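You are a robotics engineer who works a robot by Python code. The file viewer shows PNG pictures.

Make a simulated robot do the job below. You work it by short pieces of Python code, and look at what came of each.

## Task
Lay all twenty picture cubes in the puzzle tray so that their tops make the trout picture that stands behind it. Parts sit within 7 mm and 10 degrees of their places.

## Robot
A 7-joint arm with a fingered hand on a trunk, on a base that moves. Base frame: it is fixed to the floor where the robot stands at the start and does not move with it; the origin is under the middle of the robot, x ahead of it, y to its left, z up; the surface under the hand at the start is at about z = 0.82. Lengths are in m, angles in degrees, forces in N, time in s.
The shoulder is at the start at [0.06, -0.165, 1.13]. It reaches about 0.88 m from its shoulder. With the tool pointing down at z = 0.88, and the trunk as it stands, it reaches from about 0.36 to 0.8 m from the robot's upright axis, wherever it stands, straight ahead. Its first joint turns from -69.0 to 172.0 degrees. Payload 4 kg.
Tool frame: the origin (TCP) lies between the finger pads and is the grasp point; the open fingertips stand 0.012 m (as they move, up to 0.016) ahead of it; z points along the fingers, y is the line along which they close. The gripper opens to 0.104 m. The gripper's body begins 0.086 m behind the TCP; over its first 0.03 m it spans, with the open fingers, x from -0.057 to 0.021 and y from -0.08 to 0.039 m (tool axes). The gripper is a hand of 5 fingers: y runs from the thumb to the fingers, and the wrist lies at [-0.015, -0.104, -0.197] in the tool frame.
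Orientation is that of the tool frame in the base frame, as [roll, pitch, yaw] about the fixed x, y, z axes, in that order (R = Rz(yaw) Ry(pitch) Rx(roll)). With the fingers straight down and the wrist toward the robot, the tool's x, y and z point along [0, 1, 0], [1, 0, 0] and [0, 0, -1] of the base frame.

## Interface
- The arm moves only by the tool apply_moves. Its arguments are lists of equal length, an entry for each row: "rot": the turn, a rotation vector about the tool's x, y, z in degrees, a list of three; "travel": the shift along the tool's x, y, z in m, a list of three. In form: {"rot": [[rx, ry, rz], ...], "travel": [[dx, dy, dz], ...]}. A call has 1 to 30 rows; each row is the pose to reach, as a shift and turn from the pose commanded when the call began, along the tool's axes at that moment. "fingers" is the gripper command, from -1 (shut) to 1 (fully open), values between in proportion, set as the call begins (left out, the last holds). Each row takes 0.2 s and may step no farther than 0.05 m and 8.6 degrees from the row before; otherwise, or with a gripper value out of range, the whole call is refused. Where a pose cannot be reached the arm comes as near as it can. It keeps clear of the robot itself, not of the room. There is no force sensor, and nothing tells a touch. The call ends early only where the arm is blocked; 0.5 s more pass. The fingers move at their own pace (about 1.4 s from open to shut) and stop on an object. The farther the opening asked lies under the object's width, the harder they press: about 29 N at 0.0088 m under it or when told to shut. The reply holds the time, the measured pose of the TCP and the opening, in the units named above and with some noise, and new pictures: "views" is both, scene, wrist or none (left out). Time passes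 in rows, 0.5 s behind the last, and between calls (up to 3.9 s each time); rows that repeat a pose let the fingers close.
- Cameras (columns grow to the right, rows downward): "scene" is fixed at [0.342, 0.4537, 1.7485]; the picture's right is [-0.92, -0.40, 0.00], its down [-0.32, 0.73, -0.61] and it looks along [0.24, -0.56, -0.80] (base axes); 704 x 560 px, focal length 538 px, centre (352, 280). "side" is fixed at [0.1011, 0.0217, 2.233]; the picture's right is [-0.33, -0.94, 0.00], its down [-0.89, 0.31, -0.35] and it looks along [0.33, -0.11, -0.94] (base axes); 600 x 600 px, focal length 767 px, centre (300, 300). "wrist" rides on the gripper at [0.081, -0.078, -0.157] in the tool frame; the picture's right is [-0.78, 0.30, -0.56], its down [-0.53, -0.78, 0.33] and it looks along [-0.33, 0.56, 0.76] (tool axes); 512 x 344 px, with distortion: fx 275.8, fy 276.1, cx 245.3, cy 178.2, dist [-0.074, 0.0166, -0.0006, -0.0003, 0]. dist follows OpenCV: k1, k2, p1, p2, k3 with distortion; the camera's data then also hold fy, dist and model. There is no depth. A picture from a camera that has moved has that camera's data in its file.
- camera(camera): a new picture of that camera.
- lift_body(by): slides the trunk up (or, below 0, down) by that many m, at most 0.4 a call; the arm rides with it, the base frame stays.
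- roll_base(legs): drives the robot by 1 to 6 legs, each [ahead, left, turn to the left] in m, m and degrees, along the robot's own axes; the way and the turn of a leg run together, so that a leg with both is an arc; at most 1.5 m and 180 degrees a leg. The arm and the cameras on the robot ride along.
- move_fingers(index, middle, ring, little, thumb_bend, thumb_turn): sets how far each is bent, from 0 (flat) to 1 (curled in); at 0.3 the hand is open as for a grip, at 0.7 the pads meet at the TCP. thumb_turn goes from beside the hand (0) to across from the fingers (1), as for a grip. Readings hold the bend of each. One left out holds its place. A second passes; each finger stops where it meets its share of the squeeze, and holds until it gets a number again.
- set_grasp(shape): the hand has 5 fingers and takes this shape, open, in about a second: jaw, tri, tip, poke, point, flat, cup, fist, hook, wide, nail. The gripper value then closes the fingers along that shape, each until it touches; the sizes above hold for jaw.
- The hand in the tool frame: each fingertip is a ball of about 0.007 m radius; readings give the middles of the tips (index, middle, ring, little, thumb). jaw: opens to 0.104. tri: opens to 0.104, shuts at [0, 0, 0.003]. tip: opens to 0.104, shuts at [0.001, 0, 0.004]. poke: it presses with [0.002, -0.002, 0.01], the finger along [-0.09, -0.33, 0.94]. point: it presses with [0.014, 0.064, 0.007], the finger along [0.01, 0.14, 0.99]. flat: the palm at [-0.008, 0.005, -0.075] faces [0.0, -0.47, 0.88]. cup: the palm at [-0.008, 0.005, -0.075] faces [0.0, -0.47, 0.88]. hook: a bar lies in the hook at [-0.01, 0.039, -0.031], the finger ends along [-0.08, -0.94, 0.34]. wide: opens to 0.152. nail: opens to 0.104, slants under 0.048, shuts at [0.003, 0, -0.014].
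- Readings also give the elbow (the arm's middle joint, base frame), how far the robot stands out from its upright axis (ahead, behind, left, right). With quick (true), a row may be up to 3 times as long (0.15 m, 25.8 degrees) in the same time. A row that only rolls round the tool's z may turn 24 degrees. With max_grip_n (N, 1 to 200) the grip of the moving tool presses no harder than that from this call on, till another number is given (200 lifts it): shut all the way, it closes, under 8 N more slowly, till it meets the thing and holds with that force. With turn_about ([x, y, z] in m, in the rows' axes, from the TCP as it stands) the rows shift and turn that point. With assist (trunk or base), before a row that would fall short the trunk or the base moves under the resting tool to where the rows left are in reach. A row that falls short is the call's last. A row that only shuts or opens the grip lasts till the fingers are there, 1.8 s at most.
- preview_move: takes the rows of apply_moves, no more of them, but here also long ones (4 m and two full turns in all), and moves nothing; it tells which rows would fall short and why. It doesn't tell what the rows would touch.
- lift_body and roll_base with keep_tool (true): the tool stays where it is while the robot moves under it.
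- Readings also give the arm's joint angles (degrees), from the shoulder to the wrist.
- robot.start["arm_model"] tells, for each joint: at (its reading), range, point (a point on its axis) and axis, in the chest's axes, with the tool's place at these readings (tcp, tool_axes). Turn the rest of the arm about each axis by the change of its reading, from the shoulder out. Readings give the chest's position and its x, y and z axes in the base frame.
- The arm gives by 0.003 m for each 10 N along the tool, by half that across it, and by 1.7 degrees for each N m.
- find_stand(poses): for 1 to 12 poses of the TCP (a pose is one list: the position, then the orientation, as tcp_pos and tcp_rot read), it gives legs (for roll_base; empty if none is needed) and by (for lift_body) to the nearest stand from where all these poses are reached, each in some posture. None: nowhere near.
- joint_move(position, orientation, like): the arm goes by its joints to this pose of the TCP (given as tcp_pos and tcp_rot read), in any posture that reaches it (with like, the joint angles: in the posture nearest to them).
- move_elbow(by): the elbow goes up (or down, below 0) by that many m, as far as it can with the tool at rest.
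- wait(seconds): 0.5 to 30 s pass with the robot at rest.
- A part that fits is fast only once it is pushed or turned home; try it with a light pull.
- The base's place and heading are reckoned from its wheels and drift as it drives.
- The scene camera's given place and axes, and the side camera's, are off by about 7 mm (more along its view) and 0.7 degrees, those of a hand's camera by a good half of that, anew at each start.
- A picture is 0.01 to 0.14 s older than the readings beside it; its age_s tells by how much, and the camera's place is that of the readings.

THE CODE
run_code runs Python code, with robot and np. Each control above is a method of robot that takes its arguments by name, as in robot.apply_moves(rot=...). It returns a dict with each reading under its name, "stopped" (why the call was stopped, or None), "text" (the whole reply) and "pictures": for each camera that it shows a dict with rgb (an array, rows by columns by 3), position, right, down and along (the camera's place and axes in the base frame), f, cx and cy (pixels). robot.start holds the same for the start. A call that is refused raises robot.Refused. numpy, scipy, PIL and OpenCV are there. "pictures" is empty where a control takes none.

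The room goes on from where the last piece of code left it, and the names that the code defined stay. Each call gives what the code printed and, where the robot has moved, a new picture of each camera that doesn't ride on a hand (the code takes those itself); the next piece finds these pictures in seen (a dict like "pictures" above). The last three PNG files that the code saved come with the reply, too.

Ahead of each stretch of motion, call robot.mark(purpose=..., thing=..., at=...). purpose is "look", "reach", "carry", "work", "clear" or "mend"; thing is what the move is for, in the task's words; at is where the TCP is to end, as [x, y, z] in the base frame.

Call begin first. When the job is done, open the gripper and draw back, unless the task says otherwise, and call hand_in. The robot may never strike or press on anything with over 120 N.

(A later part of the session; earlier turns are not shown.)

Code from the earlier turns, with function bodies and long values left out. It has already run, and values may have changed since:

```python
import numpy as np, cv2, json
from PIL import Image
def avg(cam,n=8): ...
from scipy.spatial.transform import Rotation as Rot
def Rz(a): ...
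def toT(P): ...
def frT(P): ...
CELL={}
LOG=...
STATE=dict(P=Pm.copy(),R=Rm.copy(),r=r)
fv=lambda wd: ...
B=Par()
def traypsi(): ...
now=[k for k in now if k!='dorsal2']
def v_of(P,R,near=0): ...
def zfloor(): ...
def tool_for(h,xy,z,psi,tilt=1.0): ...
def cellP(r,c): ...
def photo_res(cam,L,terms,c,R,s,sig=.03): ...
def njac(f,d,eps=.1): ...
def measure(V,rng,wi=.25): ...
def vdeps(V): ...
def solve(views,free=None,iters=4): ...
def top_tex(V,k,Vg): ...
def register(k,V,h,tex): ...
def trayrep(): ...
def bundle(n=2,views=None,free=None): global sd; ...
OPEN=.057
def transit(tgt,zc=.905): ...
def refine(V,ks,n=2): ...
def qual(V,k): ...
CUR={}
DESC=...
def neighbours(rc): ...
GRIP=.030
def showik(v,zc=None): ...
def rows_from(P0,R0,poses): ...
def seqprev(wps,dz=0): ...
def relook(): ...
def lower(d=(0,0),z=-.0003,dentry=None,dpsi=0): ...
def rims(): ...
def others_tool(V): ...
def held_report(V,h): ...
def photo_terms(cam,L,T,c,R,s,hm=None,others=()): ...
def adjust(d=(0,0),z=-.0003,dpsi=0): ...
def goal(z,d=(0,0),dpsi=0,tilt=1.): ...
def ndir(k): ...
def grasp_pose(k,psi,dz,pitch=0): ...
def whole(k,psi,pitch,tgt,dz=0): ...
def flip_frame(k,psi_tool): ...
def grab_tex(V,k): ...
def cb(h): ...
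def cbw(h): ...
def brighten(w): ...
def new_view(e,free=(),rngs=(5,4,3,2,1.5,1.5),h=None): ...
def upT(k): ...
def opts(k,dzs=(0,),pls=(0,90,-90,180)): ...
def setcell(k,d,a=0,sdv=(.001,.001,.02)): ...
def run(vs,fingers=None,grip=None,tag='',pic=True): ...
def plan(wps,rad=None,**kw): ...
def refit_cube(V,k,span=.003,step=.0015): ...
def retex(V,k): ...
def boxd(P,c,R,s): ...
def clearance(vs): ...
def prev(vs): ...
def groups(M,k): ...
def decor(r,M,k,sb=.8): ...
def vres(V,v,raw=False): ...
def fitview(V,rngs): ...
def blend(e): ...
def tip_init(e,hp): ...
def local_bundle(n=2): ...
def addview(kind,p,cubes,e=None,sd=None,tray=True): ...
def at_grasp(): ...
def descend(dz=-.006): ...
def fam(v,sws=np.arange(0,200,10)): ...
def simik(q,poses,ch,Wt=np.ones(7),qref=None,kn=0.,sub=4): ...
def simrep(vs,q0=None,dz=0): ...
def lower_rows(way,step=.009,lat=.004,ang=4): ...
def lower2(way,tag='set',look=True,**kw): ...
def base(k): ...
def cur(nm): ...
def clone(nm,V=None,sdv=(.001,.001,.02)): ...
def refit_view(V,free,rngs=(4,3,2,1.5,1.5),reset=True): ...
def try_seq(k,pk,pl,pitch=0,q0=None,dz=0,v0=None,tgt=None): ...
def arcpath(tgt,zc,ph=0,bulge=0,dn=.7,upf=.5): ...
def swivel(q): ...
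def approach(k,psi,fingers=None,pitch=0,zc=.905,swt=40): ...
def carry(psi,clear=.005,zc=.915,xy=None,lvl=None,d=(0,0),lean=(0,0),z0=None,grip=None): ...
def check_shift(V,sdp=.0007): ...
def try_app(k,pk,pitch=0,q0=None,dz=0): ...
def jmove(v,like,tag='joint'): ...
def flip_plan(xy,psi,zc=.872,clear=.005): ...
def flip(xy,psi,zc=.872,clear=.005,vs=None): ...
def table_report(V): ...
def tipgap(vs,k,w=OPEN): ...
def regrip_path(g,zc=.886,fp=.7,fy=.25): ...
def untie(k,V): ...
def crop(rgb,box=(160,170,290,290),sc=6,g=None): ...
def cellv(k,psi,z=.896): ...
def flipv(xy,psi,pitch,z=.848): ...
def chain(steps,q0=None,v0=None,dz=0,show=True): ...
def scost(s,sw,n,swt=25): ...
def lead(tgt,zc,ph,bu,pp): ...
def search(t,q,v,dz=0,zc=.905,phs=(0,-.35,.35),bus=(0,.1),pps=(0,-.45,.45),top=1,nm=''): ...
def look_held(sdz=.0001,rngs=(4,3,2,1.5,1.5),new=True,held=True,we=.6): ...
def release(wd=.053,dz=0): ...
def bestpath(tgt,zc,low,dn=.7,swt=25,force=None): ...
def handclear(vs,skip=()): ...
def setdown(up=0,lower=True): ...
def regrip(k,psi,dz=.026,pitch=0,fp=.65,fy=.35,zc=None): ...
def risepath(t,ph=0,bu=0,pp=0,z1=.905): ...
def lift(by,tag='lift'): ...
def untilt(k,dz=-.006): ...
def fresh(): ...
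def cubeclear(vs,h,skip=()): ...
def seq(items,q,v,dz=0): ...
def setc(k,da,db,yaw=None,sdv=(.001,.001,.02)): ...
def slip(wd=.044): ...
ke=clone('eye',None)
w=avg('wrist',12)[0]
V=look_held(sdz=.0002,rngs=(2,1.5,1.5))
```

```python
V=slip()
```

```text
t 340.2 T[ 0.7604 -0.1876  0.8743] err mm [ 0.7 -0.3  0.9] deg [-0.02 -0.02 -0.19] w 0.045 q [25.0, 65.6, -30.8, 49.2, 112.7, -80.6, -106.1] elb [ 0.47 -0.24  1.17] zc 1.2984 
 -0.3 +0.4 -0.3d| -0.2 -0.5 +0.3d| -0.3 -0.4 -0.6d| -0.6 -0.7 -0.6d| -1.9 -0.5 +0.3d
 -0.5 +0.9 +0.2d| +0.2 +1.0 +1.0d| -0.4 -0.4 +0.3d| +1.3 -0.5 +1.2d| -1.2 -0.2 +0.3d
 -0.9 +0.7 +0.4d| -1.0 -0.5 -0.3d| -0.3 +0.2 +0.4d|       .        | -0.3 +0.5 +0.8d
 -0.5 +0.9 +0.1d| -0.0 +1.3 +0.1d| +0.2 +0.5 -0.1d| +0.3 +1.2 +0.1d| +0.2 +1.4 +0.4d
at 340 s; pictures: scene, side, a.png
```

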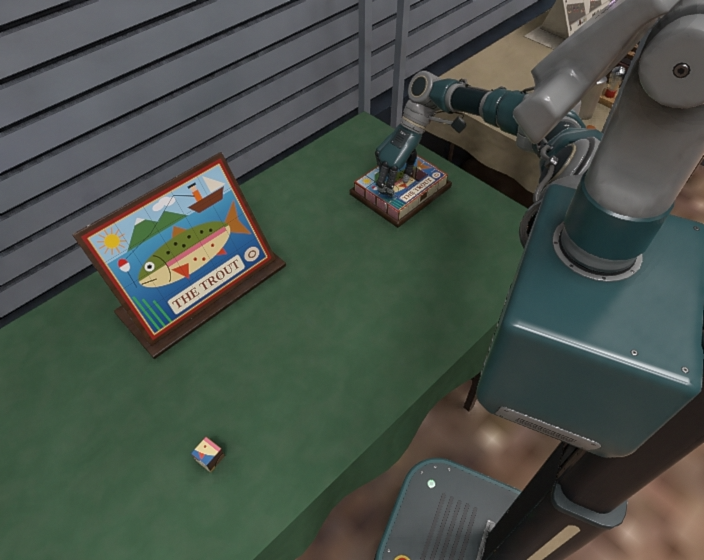

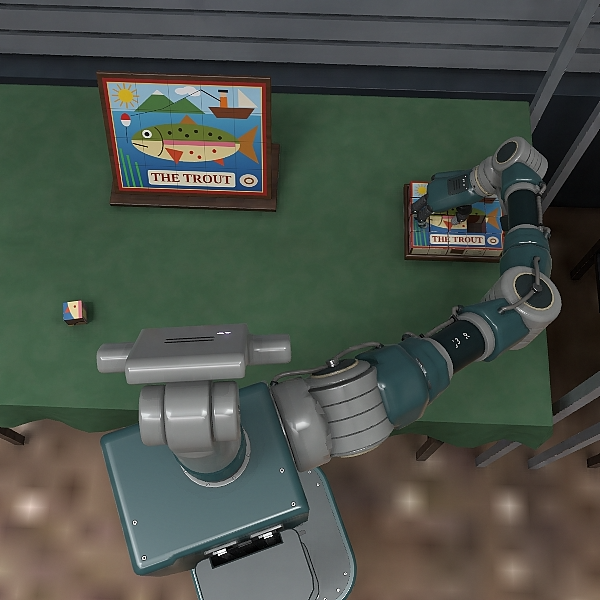

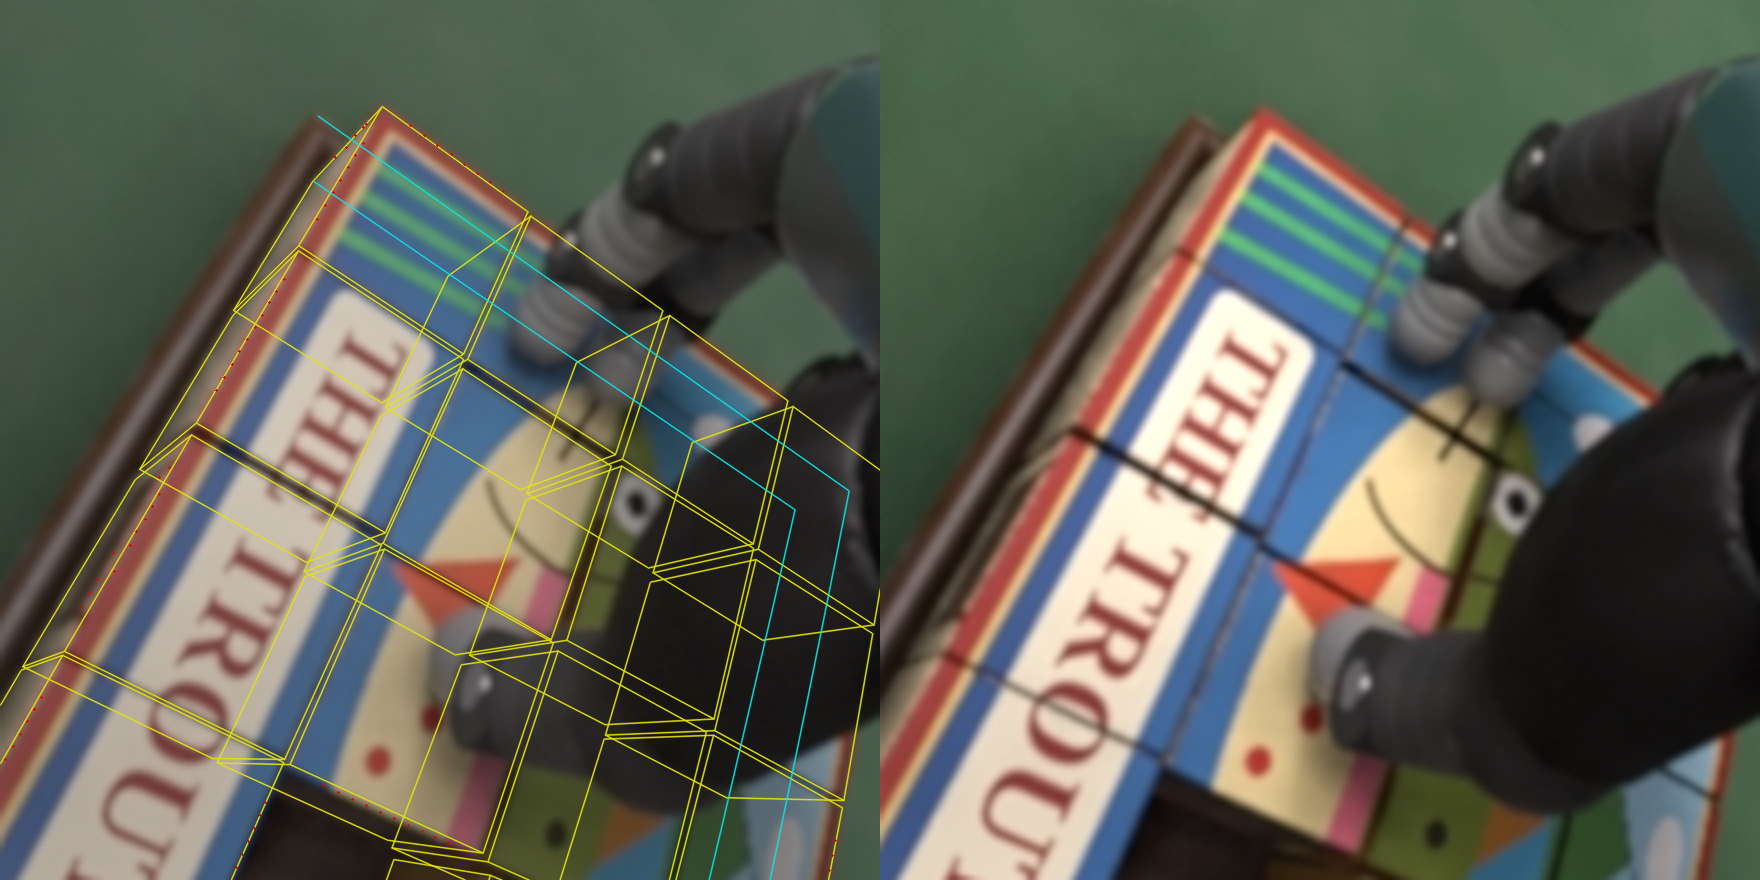

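```python
g=grasp_pose('belly',9,.032); low=grasp_pose('belly',9,-.0017)
print(g,low)
for ph,bu in((0,0),(.35,.08),(.35,0),(-.35,0),(0,.08)):
    vs=lead(g,.915,ph,bu,0); s=simrep(vs+[low]); print(ph,bu,len(vs),s,round(swivel(s['q'])),{k:round(v,3) for k,v in clearance(vs).items()})
```

```text
[0.70348524 0.27174345 0.88649659 8.02507503 0.         0.        ] [0.70348524 0.27174345 0.85279659 8.02507503 0.         0.        ]
0 0 19 {'q': [30, -13, -61, 73, -15, -89, 74], 'margin': 10, 'step': 21.1, 'q2max': 79, 'q6max': -38, 'elbz': 1.01, 'pole': 0.16} 23 {'picture': 0.131, 'foot': 0.112, 'pole': 0.264, 'cubes': 0.072}
0.35 0.08 20 {'q': [31, -13, -61, 73, -15, -89, 74], 'margin': 10, 'step': 14.2, 'q2max': 74, 'q6max': -48, 'elbz': 1.02, 'pole': 0.18} 24 {'picture': 0.108, 'foot': 0.09, 'pole': 0.264, 'cubes': 0.072}
0.35 0 20 {'q': [29, -13, -60, 73, -16, -89, 73], 'margin': 9, 'step': 15.9, 'q2max': 77, 'q6max': -44, 'elbz': 1.01, 'pole': 0.17} 21 {'picture': 0.131, 'foot': 0.112, 'pole': 0.264, 'cubes': 0.072}
-0.35 0 20 {'q': [30, -13, -61, 73, -15, -89, 74], 'margin': 10, 'step': 26.6, 'q2max': 84, 'q6max': -30, 'elbz': 1.0, 'pole': 0.15} 23 {'picture': 0.131, 'foot': 0.112, 'pole': 0.264, 'cubes': 0.072}
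0 0.08 19 {'q': [32, -12, -63, 73, -13, -89, 76], 'margin': 11, 'step': 17.9, 'q2max': 74, 'q6max': -44, 'elbz': 1.02, 'pole': 0.18} 26 {'picture': 0.094, 'foot': 0.078, 'pole': 0.264, 'cubes': 0.072}
at 340 s; pictures: none, as the robot has not moved
```

```python
V=approach('belly',9,fingers=fv(OPEN),zc=.915,swt=25)
```

```text
clearance {'picture': 0.108, 'foot': 0.09, 'pole': 0.264, 'cubes': 0.034}
path (0.35, 0.08, 0) 20 rows {'q': [30, -13, -62, 73, -15, -88, 75], 'margin': 10, 'step': 14.2, 'q2max': 74, 'q6max': -48, 'elbz': 1.02, 'pole': 0.18} swivel 23 every row is in reach
t 345.3 T[0.5544 0.5118 0.8864] err mm [-0.5  1.1 -0.1] deg [0.1  0.   0.03] w 0.0587 q [41.1, -8.8, -71.9, 77.7, -0.6, -95.2, 82.7] elb [0.47 0.16 1.05] zc 1.2998 
cube moved by [0.  0.1 0.5] quality (53, 0.28) view [ 0.  -0.7  0.3  0.7  0.3  0.7]
at 345 s; pictures: scene, side, a.png
```

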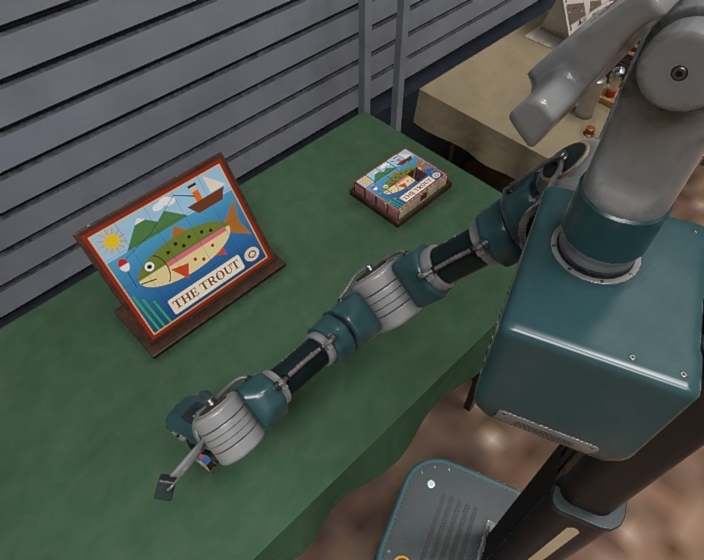

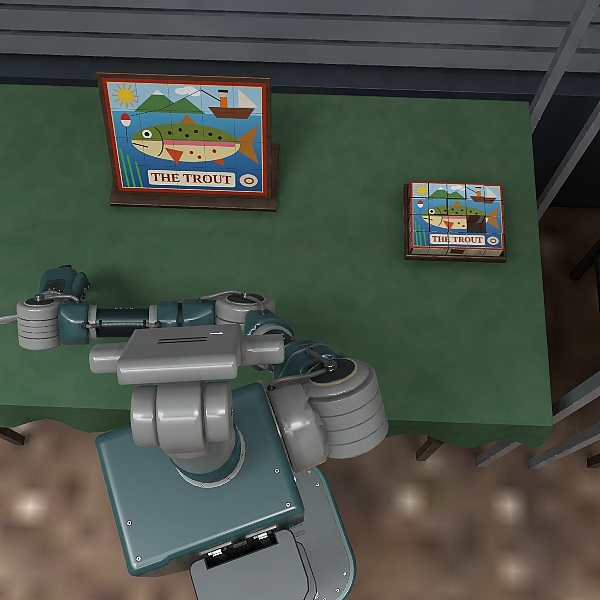

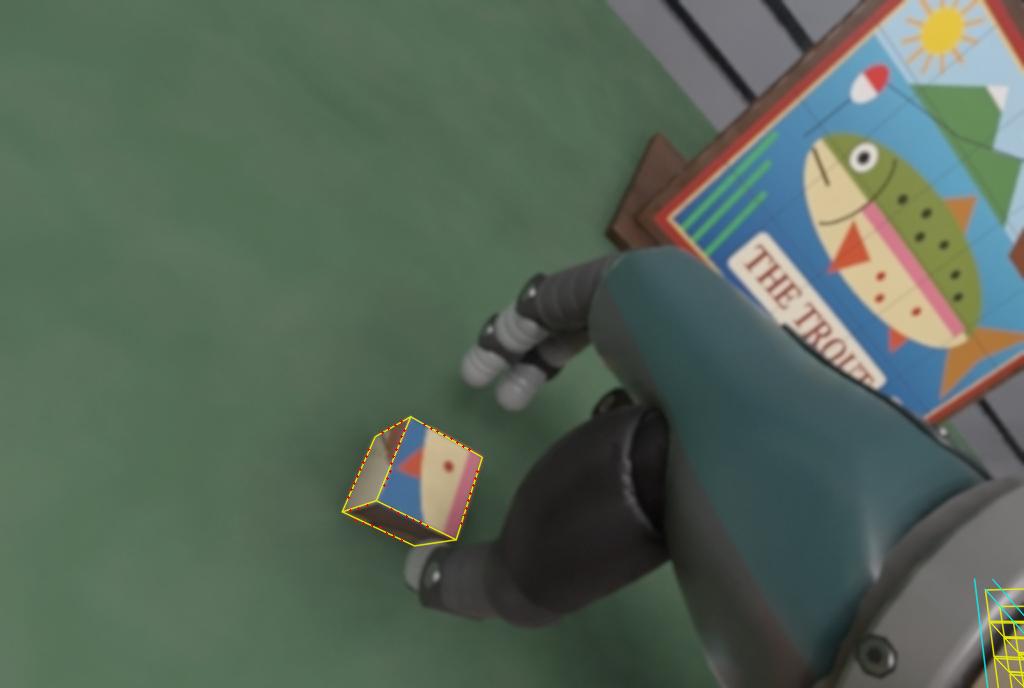

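```python
descend(-.0017)
```

```text
t 346.4 T[0.5541 0.5087 0.8531] err mm [-0.4 -0.3  0.9] deg [0.2  0.   0.03] w 0.0587 q [44.1, -7.2, -79.7, 74.2, 5.0, -90.4, 89.3] elb [0.49 0.16 1.06] zc 1.3009 
in tool [ 0.7  0.6 15.6] [-0.2  0.  -1.1] (60, 0.35) {'+z': 654, '+y': 540, '-x': 502}
at 346 s; pictures: scene, side
```

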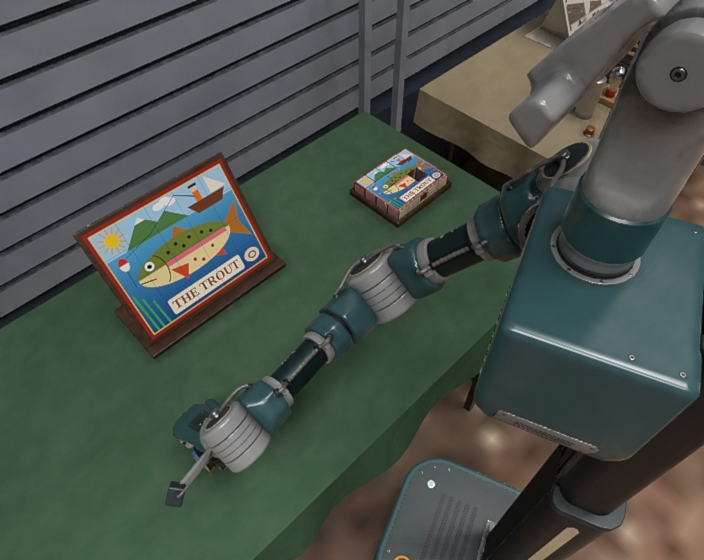

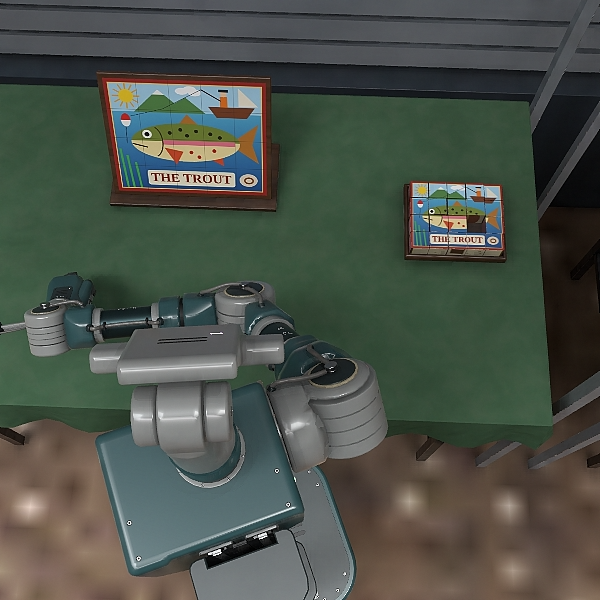

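```python
def carry_tgt(psi,clear=.004,d=(0,0),lean=(0,0),Hh=None):
    k=CUR['k']; rc=CELL[k]; h=CUR['h0'].copy(); h[1]=.0003; h[3:]=[0,0,np.radians(-.7)]
    Rt=Rz(B.v['tray'][2]); xy=cellP(*rc)+Rt[:2,:2]@np.array(d)/1000
    z=zfloor()+(B.v['s'][0]+clear+.0177*np.sin(np.radians(np.abs(lean).sum())) if Hh is None else Hh/1000); b=np.r_[xy,z]
    P,R=tool_for(h,b[:2],b[2],psi+traypsi()); dR=Rot.from_rotvec(Rt@np.radians([-lean[1],lean[0],0])).as_matrix()
    return v_of(b+dR@(P-b)-frT(np.array([-.0005,.0008,.0012])),dR@R,psi)
for lean in((0,7),(-3,7),(-5,7)):
    t=carry_tgt(90,d=(1.2,-1.5),lean=lean); lo=carry_tgt(90,d=(.8,.4),Hh=14); mi=carry_tgt(90,d=(.8,.4),Hh=27)
    for ph,bu in((0,0),(-.35,0),(.35,0),(-.35,.08),(0,.08)):
        vs=lead(t,.918,ph,bu,0); s0=simrep(vs); s=simrep(vs+[mi,lo]); print(lean,ph,bu,len(vs),s0['q'],s,round(swivel(s['q'])),{k:round(v,3) for k,v in clearance(vs).items()})
print(np.linalg.norm(cellP(2,3)-cellP(2,2)),np.linalg.norm(cellP(2,3)-cellP(1,3)))
```

```text
(0, 7) 0 0 21 [50, 71, -72, 37, 129, -78, -115] {'q': [50, 59, -71, 11, 133, -89, -128], 'margin': 4, 'step': 31.5, 'q2max': 86, 'q6max': -33, 'elbz': 1.07, 'pole': 0.16} 105 {'picture': 0.142, 'foot': 0.123, 'pole': 0.243, 'cubes': 0.062}
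(0, 7) -0.35 0 21 [50, 71, -73, 37, 130, -78, -115] {'q': [50, 59, -71, 11, 134, -89, -128], 'margin': 4, 'step': 31.5, 'q2max': 85, 'q6max': -37, 'elbz': 1.07, 'pole': 0.17} 105 {'picture': 0.142, 'foot': 0.122, 'pole': 0.243, 'cubes': 0.063}
(0, 7) 0.35 0 21 [49, 71, -71, 37, 129, -79, -115] {'q': [50, 59, -69, 11, 132, -89, -128], 'margin': 4, 'step': 31.5, 'q2max': 89, 'q6max': -27, 'elbz': 1.07, 'pole': 0.16} 103 {'picture': 0.14, 'foot': 0.122, 'pole': 0.243, 'cubes': 0.063}
(0, 7) -0.35 0.08 22 [48, 71, -69, 37, 127, -79, -114] {'q': [49, 59, -67, 11, 130, -90, -128], 'margin': 4, 'step': 31.5, 'q2max': 82, 'q6max': -41, 'elbz': 1.07, 'pole': 0.18} 101 {'picture': 0.116, 'foot': 0.099, 'pole': 0.243, 'cubes': 0.062}
(0, 7) 0 0.08 21 [47, 71, -67, 37, 126, -79, -114] {'q': [49, 59, -65, 11, 129, -90, -128], 'margin': 4, 'step': 31.5, 'q2max': 81, 'q6max': -37, 'elbz': 1.07, 'pole': 0.18} 99 {'picture': 0.104, 'foot': 0.088, 'pole': 0.243, 'cubes': 0.062}
(-3, 7) 0 0 21 [48, 75, -74, 43, 133, -74, -116] {'q': [52, 57, -76, 7, 137, -91, -130], 'margin': 5, 'step': 36.1, 'q2max': 87, 'q6max': -32, 'elbz': 1.07, 'pole': 0.16} 87 {'picture': 0.142, 'foot': 0.124, 'pole': 0.233, 'cubes': 0.062}
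(-3, 7) -0.35 0 21 [49, 75, -75, 43, 133, -73, -116] {'q': [52, 57, -77, 7, 138, -91, -130], 'margin': 5, 'step': 36.1, 'q2max': 86, 'q6max': -36, 'elbz': 1.07, 'pole': 0.16} 88 {'picture': 0.142, 'foot': 0.122, 'pole': 0.233, 'cubes': 0.063}
(-3, 7) 0.35 0 21 [47, 75, -72, 43, 132, -74, -115] {'q': [51, 57, -74, 7, 135, -91, -130], 'margin': 5, 'step': 36.1, 'q2max': 90, 'q6max': -27, 'elbz': 1.07, 'pole': 0.15} 87 {'picture': 0.141, 'foot': 0.122, 'pole': 0.233, 'cubes': 0.063}
(-3, 7) -0.35 0.08 22 [46, 75, -71, 43, 131, -74, -115] {'q': [51, 57, -73, 7, 134, -91, -130], 'margin': 5, 'step': 36.1, 'q2max': 84, 'q6max': -39, 'elbz': 1.07, 'pole': 0.17} 86 {'picture': 0.117, 'foot': 0.1, 'pole': 0.233, 'cubes': 0.062}
(-3, 7) 0 0.08 21 [45, 74, -69, 43, 130, -74, -115] {'q': [51, 57, -71, 7, 132, -91, -130], 'margin': 5, 'step': 36.1, 'q2max': 83, 'q6max': -37, 'elbz': 1.07, 'pole': 0.17} 84 {'picture': 0.104, 'foot': 0.089, 'pole': 0.233, 'cubes': 0.062}
(-5, 7) 0 0 21 [48, 77, -75, 47, 135, -70, -117] {'q': [50, 57, -62, 8, 124, -91, -129], 'margin': 6, 'step': 38.9, 'q2max': 88, 'q6max': -31, 'elbz': 1.07, 'pole': 0.16} 94 {'picture': 0.143, 'foot': 0.124, 'pole': 0.227, 'cubes': 0.062}
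(-5, 7) -0.35 0 21 [49, 77, -77, 47, 136, -70, -117] {'q': [50, 57, -63, 8, 125, -91, -129], 'margin': 6, 'step': 38.9, 'q2max': 87, 'q6max': -35, 'elbz': 1.07, 'pole': 0.16} 95 {'picture': 0.143, 'foot': 0.123, 'pole': 0.227, 'cubes': 0.063}
(-5, 7) 0.35 0 21 [46, 77, -73, 47, 134, -71, -116] {'q': [50, 57, -60, 8, 122, -91, -129], 'margin': 6, 'step': 38.9, 'q2max': 91, 'q6max': -27, 'elbz': 1.07, 'pole': 0.15} 92 {'picture': 0.141, 'foot': 0.123, 'pole': 0.227, 'cubes': 0.063}
(-5, 7) -0.35 0.08 22 [46, 77, -73, 47, 134, -71, -116] {'q': [50, 57, -60, 8, 122, -91, -129], 'margin': 6, 'step': 38.9, 'q2max': 85, 'q6max': -38, 'elbz': 1.07, 'pole': 0.17} 92 {'picture': 0.117, 'foot': 0.1, 'pole': 0.227, 'cubes': 0.062}
(-5, 7) 0 0.08 21 [44, 77, -70, 47, 133, -71, -116] {'q': [50, 57, -57, 8, 120, -91, -129], 'margin': 6, 'step': 38.9, 'q2max': 84, 'q6max': -36, 'elbz': 1.07, 'pole': 0.17} 89 {'picture': 0.105, 'foot': 0.089, 'pole': 0.227, 'cubes': 0.062}
0.03670000000000001 0.0368999999999999
at 346 s; pictures: none, as the robot has not moved
```

```python
lean=(0,7)
t=carry_tgt(90,d=(1.,-1.5),lean=lean); lo=carry_tgt(90,d=(.8,.4),Hh=14); mi=carry_tgt(90,d=(.8,.4),Hh=27)
seq=[t+(mi-t)*f for f in(.25,.5,.75,1)]+[(mi+lo)/2,lo]
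for dz in(0,-.02,-.03,-.04):
    for ph,bu in((-.35,.08),(0,.08),(-.35,.14)):
        vs=lead(t,.918,ph,bu,0); s0=simrep(vs,dz=dz); s=simrep(vs+seq,dz=dz); print(dz,ph,bu,len(vs),s0['q'],s,round(swivel(s['q'])),{k:round(v,3) for k,v in clearance(vs).items()})
print(prev(lead(t,.918,-.35,.08,0)+seq))
```

```text
0 -0.35 0.08 22 [48, 71, -69, 37, 127, -79, -114] {'q': [50, 59, -72, 10, 134, -90, -128], 'margin': 8, 'step': 15.4, 'q2max': 82, 'q6max': -41, 'elbz': 1.07, 'pole': 0.18} 106 {'picture': 0.116, 'foot': 0.099, 'pole': 0.242, 'cubes': 0.062}
0 0 0.08 21 [47, 71, -67, 37, 127, -79, -114] {'q': [50, 59, -70, 10, 133, -90, -128], 'margin': 8, 'step': 19.3, 'q2max': 81, 'q6max': -37, 'elbz': 1.07, 'pole': 0.18} 104 {'picture': 0.104, 'foot': 0.088, 'pole': 0.242, 'cubes': 0.062}
0 -0.35 0.14 22 [46, 71, -65, 37, 125, -79, -114] {'q': [50, 59, -68, 10, 131, -90, -128], 'margin': 8, 'step': 14.2, 'q2max': 80, 'q6max': -43, 'elbz': 1.07, 'pole': 0.18} 102 {'picture': 0.099, 'foot': 0.084, 'pole': 0.242, 'cubes': 0.063}
-0.02 -0.35 0.08 22 [47, 73, -65, 41, 125, -80, -112] {'q': [50, 61, -64, 15, 127, -91, -125], 'margin': 13, 'step': 14.7, 'q2max': 83, 'q6max': -44, 'elbz': 1.05, 'pole': 0.17} 98 {'picture': 0.116, 'foot': 0.099, 'pole': 0.242, 'cubes': 0.062}
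-0.02 0 0.08 21 [46, 73, -63, 41, 124, -80, -111] {'q': [50, 61, -62, 15, 126, -91, -125], 'margin': 13, 'step': 18.3, 'q2max': 83, 'q6max': -40, 'elbz': 1.05, 'pole': 0.17} 96 {'picture': 0.104, 'foot': 0.088, 'pole': 0.242, 'cubes': 0.062}
-0.02 -0.35 0.14 22 [45, 73, -62, 41, 123, -81, -111] {'q': [49, 61, -61, 15, 124, -91, -125], 'margin': 13, 'step': 13.6, 'q2max': 82, 'q6max': -47, 'elbz': 1.05, 'pole': 0.18} 96 {'picture': 0.099, 'foot': 0.084, 'pole': 0.242, 'cubes': 0.063}
-0.03 -0.35 0.08 22 [46, 74, -62, 42, 123, -81, -110] {'q': [48, 64, -61, 21, 126, -90, -122], 'margin': 15, 'step': 14.3, 'q2max': 84, 'q6max': -46, 'elbz': 1.05, 'pole': 0.17} 97 {'picture': 0.116, 'foot': 0.099, 'pole': 0.242, 'cubes': 0.062}
-0.03 0 0.08 21 [46, 74, -61, 42, 123, -81, -110] {'q': [48, 64, -60, 21, 125, -90, -122], 'margin': 14, 'step': 17.9, 'q2max': 83, 'q6max': -42, 'elbz': 1.05, 'pole': 0.17} 96 {'picture': 0.104, 'foot': 0.088, 'pole': 0.242, 'cubes': 0.062}
-0.03 -0.35 0.14 22 [45, 74, -60, 42, 122, -81, -110] {'q': [48, 64, -59, 21, 124, -90, -122], 'margin': 16, 'step': 13.3, 'q2max': 82, 'q6max': -48, 'elbz': 1.05, 'pole': 0.17} 95 {'picture': 0.099, 'foot': 0.084, 'pole': 0.242, 'cubes': 0.063}
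-0.04 -0.35 0.08 22 [46, 75, -60, 44, 122, -82, -109] {'q': [47, 66, -59, 25, 125, -89, -120], 'margin': 14, 'step': 14.0, 'q2max': 85, 'q6max': -47, 'elbz': 1.04, 'pole': 0.17} 96 {'picture': 0.116, 'foot': 0.099, 'pole': 0.242, 'cubes': 0.062}
-0.04 0 0.08 21 [45, 75, -59, 44, 122, -82, -109] {'q': [47, 66, -58, 25, 124, -90, -120], 'margin': 13, 'step': 17.5, 'q2max': 84, 'q6max': -44, 'elbz': 1.04, 'pole': 0.17} 95 {'picture': 0.104, 'foot': 0.088, 'pole': 0.242, 'cubes': 0.062}
-0.04 -0.35 0.14 22 [44, 75, -57, 44, 121, -82, -109] {'q': [46, 66, -56, 25, 123, -90, -120], 'margin': 15, 'step': 13.0, 'q2max': 83, 'q6max': -50, 'elbz': 1.04, 'pole': 0.17} 94 {'picture': 0.099, 'foot': 0.084, 'pole': 0.242, 'cubes': 0.063}
every row is in reach
at 346 s; pictures: scene, side
```

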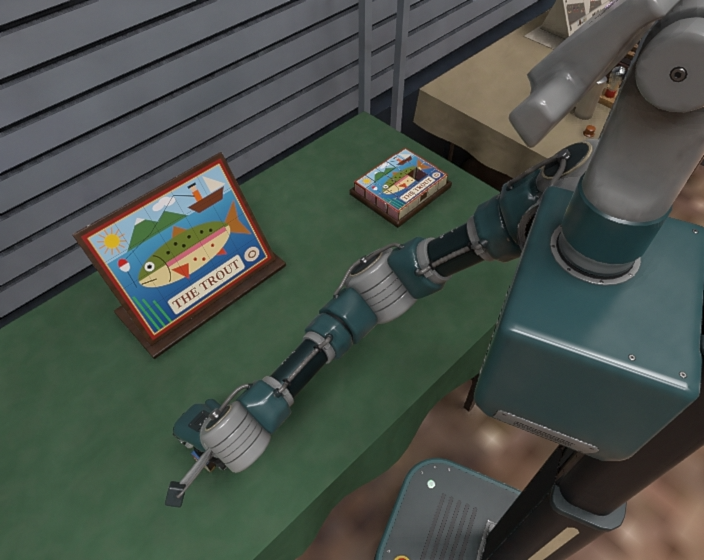

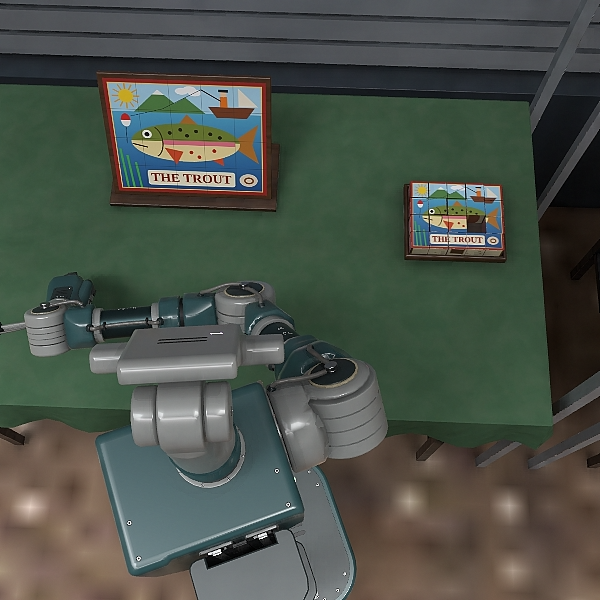

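```python
k='belly'; CUR['psi']=90; CUR['lvl']=B.v['s'][0]
h=CUR['h0'].copy(); h[1]=.0003; h[3:]=[0,0,np.radians(-.7)]
t=carry_tgt(90,clear=.007+.038,d=(1.,-1.5),lean=(0,7))
best=None
for ph,bu in((-.35,.14),(-.35,.08),(0,.14),(-.2,.14)):
    vs=lead(t,t[2]+.004,ph,bu,0); s=simrep(vs); print(ph,bu,len(vs),s,round(swivel(s['q'])),{k_:round(v,3) for k_,v in clearance(vs).items()})
vs=lead(t,t[2]+.004,-.35,.14,0)
for v in vs: print(np.round(toT(v[:3]),3),np.round(v[3:],1))
print(prev(vs))
```

```text
-0.35 0.14 22 {'q': [46, 75, -60, 44, 122, -82, -109], 'margin': 16, 'step': 13.5, 'q2max': 82, 'q6max': -47, 'elbz': 1.07, 'pole': 0.18} 98 {'picture': 0.111, 'foot': 0.102, 'pole': 0.242, 'cubes': 0.064}
-0.35 0.08 22 {'q': [48, 75, -63, 44, 123, -81, -109], 'margin': 16, 'step': 14.6, 'q2max': 84, 'q6max': -45, 'elbz': 1.07, 'pole': 0.17} 100 {'picture': 0.129, 'foot': 0.115, 'pole': 0.242, 'cubes': 0.063}
0 0.14 21 {'q': [45, 75, -59, 44, 121, -82, -109], 'margin': 15, 'step': 17.0, 'q2max': 80, 'q6max': -45, 'elbz': 1.07, 'pole': 0.18} 98 {'picture': 0.087, 'foot': 0.087, 'pole': 0.242, 'cubes': 0.063}
-0.2 0.14 21 {'q': [46, 75, -59, 44, 122, -82, -109], 'margin': 16, 'step': 14.4, 'q2max': 81, 'q6max': -47, 'elbz': 1.07, 'pole': 0.18} 97 {'picture': 0.099, 'foot': 0.094, 'pole': 0.242, 'cubes': 0.063}
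[0.555 0.509 0.878] [8.5 0.  0. ]
[0.557 0.509 0.921] [ 9.2 -0.   0.1]
[0.578 0.508 0.944] [16.5 -0.   0.7]
[0.602 0.496 0.944] [24.7 -0.   1.4]
[0.624 0.463 0.944] [32.8 -0.   2.1]
[0.642 0.422 0.944] [39.4 -0.   2.7]
[0.656 0.379 0.944] [44.7 -0.   3.1]
[0.668 0.336 0.944] [49.3 -0.   3.5]
[0.678 0.292 0.944] [53.5 -0.   3.9]
[0.688 0.248 0.944] [57.3 -0.1  4.2]
[0.697 0.204 0.944] [60.8 -0.1  4.5]
[0.705 0.16  0.944] [64.2 -0.1  4.8]
[0.712 0.115 0.944] [67.3 -0.1  5.1]
[0.719 0.071 0.944] [70.3 -0.1  5.3]
[0.726 0.026 0.944] [73.2 -0.1  5.6]
[ 0.732 -0.018  0.944] [75.9 -0.1  5.8]
[ 0.738 -0.063  0.944] [78.6 -0.1  6.1]
[ 0.744 -0.107  0.944] [81.2 -0.1  6.3]
[ 0.75  -0.152  0.944] [83.6 -0.1  6.5]
[ 0.755 -0.197  0.944] [86.1 -0.1  6.7]
[ 0.76  -0.238  0.943] [88.3 -0.1  6.9]
[ 0.763 -0.26   0.94 ] [89.4 -0.1  7. ]
every row is in reach
at 346 s; pictures: scene, side
```

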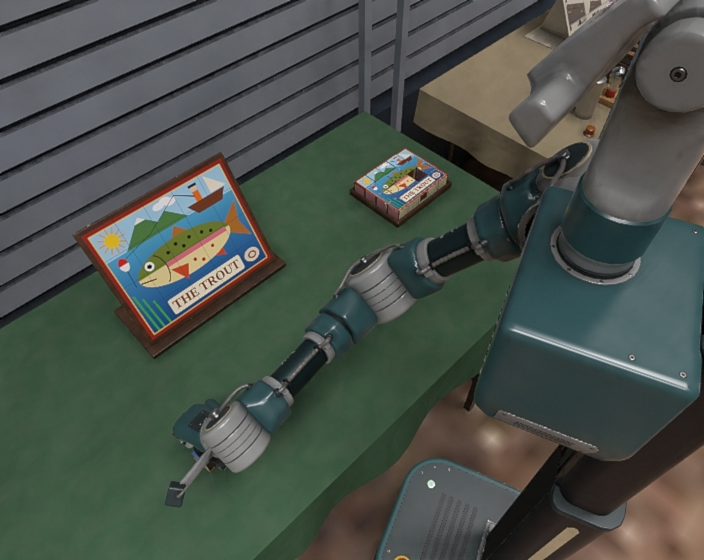

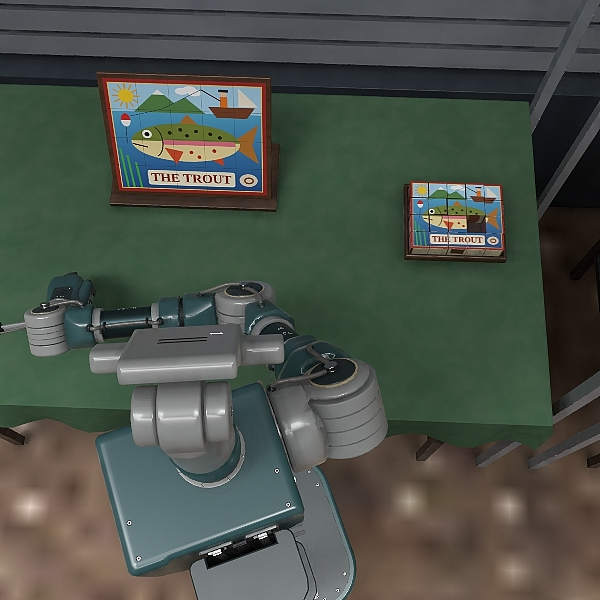

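```python
lo=carry_tgt(90,d=(.8,.4),Hh=15.5)
robot.mark(purpose='carry',thing='picture cube '+DESC[k],at=[round(float(x),4) for x in lo[:3]])
r=run([STATE['v'].copy()]+vs,fingers=fv(GRIP),tag='tray high '+k); now.remove(k)
if not .028<r['gripper_width']<.038: raise RuntimeError('grip width')
CUR['h']=h; CUR['hp']=h.copy(); CUR['V']=None
V=look_held()
```

```text
t 352.6 T[ 0.7617 -0.259   0.9388] err mm [-1.   1.  -0.9] deg [0.2  0.19 0.02] w 0.0333 q [51.1, 77.8, -68.9, 49.0, 125.3, -78.8, -106.8] elb [ 0.48 -0.26  1.25] zc 1.2999 
held mm [ 0.04 -1.2  15.57] deg [ 1.05  0.04 -2.06] bottom [ 0.05 -1.53 33.29] sd [0.09 0.09 0.12] [0.2  0.18 0.12] n 44 res 0.71 0.24
  tips [[8.5, 21.7, 4.1], [-9.4, 22.9, 4.4], [-0.1, -25.1, 3.4]] mid -1.4 prior [ 0.7 -1.6 15.6]
  -> bottom off cell [ 2.13 -3.87] height 81.0 yaw 1.28 lean [0.1 8.1] view [-1.   1.8  0.7  1.4  3.7  0.6]
at 353 s; pictures: scene, side, a.png
```

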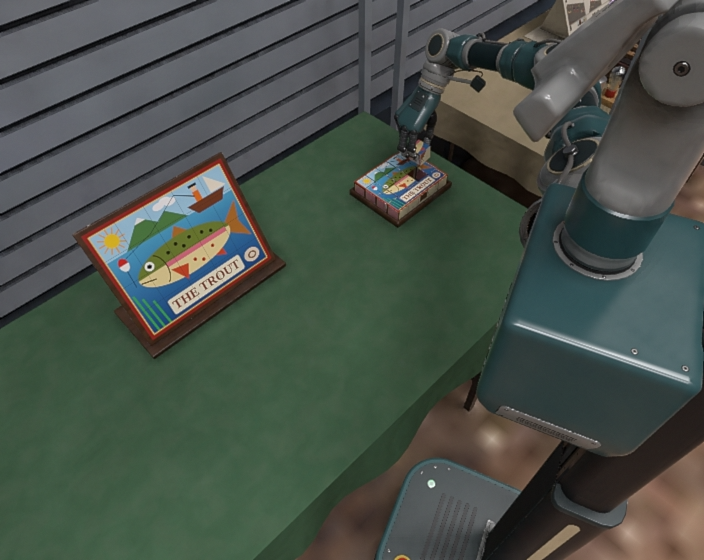

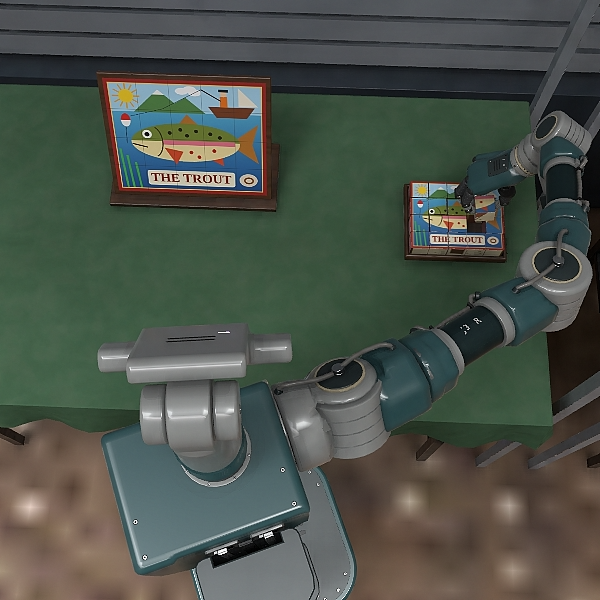

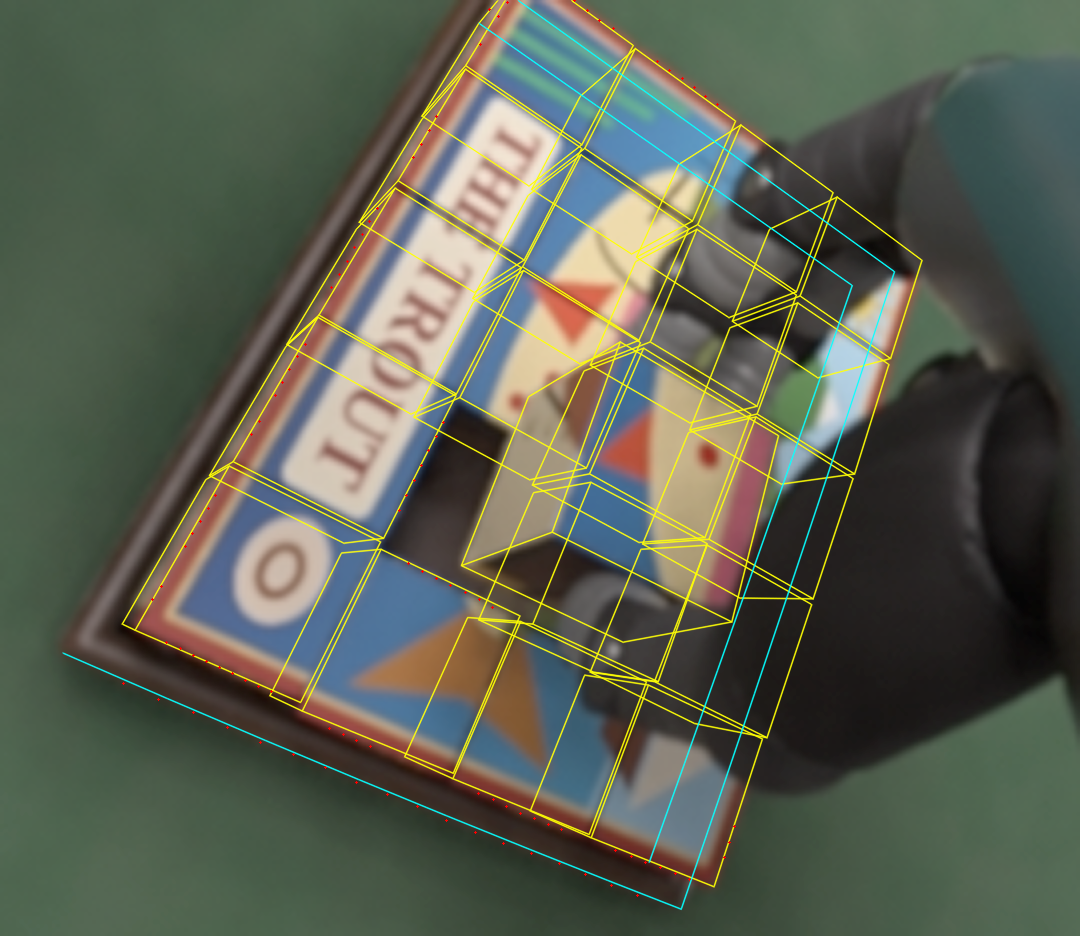

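```python
lift(-.037,tag='tray hover belly')
V=look_held()
```

```text
t 353.7 T[ 0.7627 -0.259   0.9031] err mm [0.  1.  0.4] deg [0.3  0.19 0.02] w 0.0333 q [50.2, 77.7, -67.9, 48.9, 125.0, -78.8, -106.9] elb [ 0.48 -0.26  1.21] zc 1.2655 
held mm [ 0.06 -1.24 15.54] deg [ 1.12  0.08 -2.  ] bottom [ 0.08 -1.59 33.26] sd [0.1  0.1  0.14] [0.2  0.19 0.12] n 44 res 0.69 0.23
  tips [[8.5, 21.7, 4.1], [-9.4, 22.9, 4.4], [-0.1, -25.1, 3.4]] mid -1.4 prior [ 0.7 -1.6 15.6]
  -> bottom off cell [ 1.59 -3.71] height 45.0 yaw 1.19 lean [0.1 8.2] view [-1.4  0.8 -0.4  1.1  3.5  0.7]
at 354 s; pictures: scene, side, a.png
```

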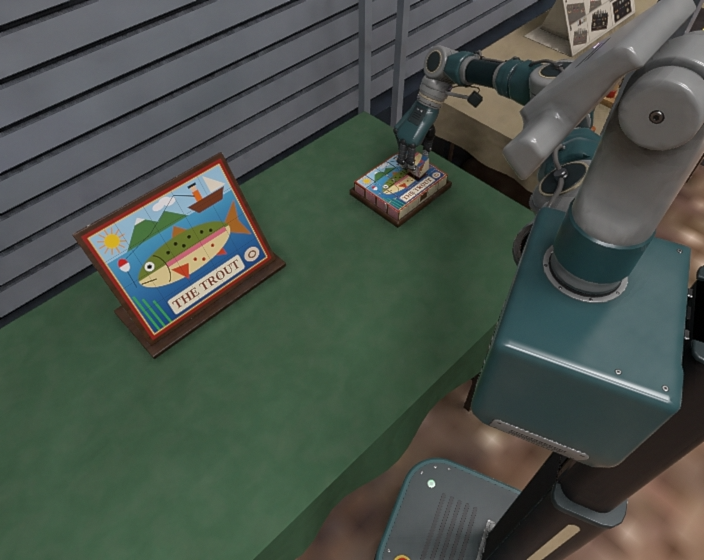

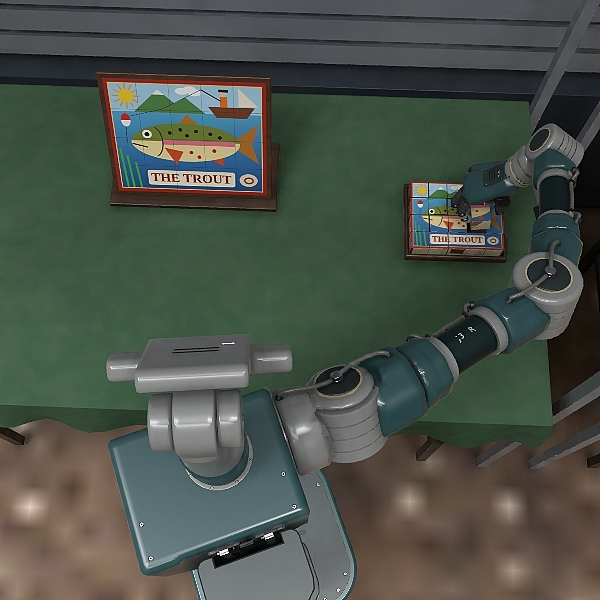

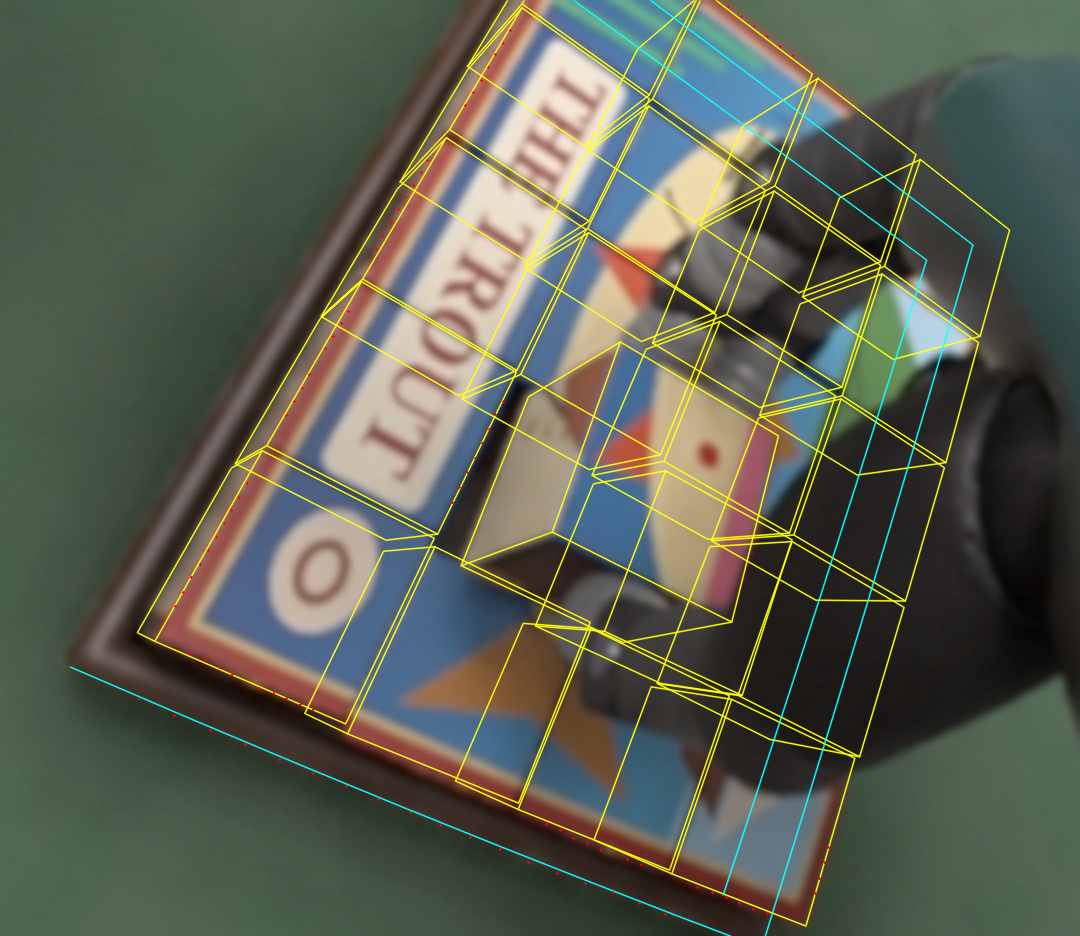

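```python
CUR['psi']=90.5
V=lower2([(39.5,.9,-1.6,0,8),(35.8,.9,-1.2,0,8),(35.4,.9,1.1,0,7)],tag='enter',step=.004,lat=.0025,ang=2.5)
```

```text
4 rows {'q': [48, 76, -68, 46, 128, -78, -110], 'margin': 36, 'step': 2.5, 'q2max': 77, 'q6max': -78, 'elbz': 1.21, 'pole': 0.19}
t 355.1 T[ 0.7604 -0.2551  0.892 ] err mm [-1.5  0.8 -1.2] deg [-0.1  -0.03 -0.21] w 0.0333 q [48.3, 77.0, -67.4, 48.1, 127.4, -77.7, -108.3] elb [ 0.48 -0.26  1.21] zc 1.2655 
held mm [ 0.45 -1.59 14.89] deg [ 1.2   0.28 -1.99] bottom [ 0.53 -1.97 32.61] sd [0.15 0.14 0.25] [0.2  0.18 0.12] n 45 res 0.53 0.23
  tips [[8.5, 21.7, 4.1], [-9.4, 22.9, 4.4], [-0.1, -25.1, 3.4]] mid -1.4 prior [ 0.7 -1.6 15.6]
  -> bottom off cell [0.71 1.86] height 35.2 yaw 0.68 lean [0.2 7. ] view [ 0.2 -0.1  0.8 -2.  -0.8  1.1]
at 355 s; pictures: scene, side, a.png
```

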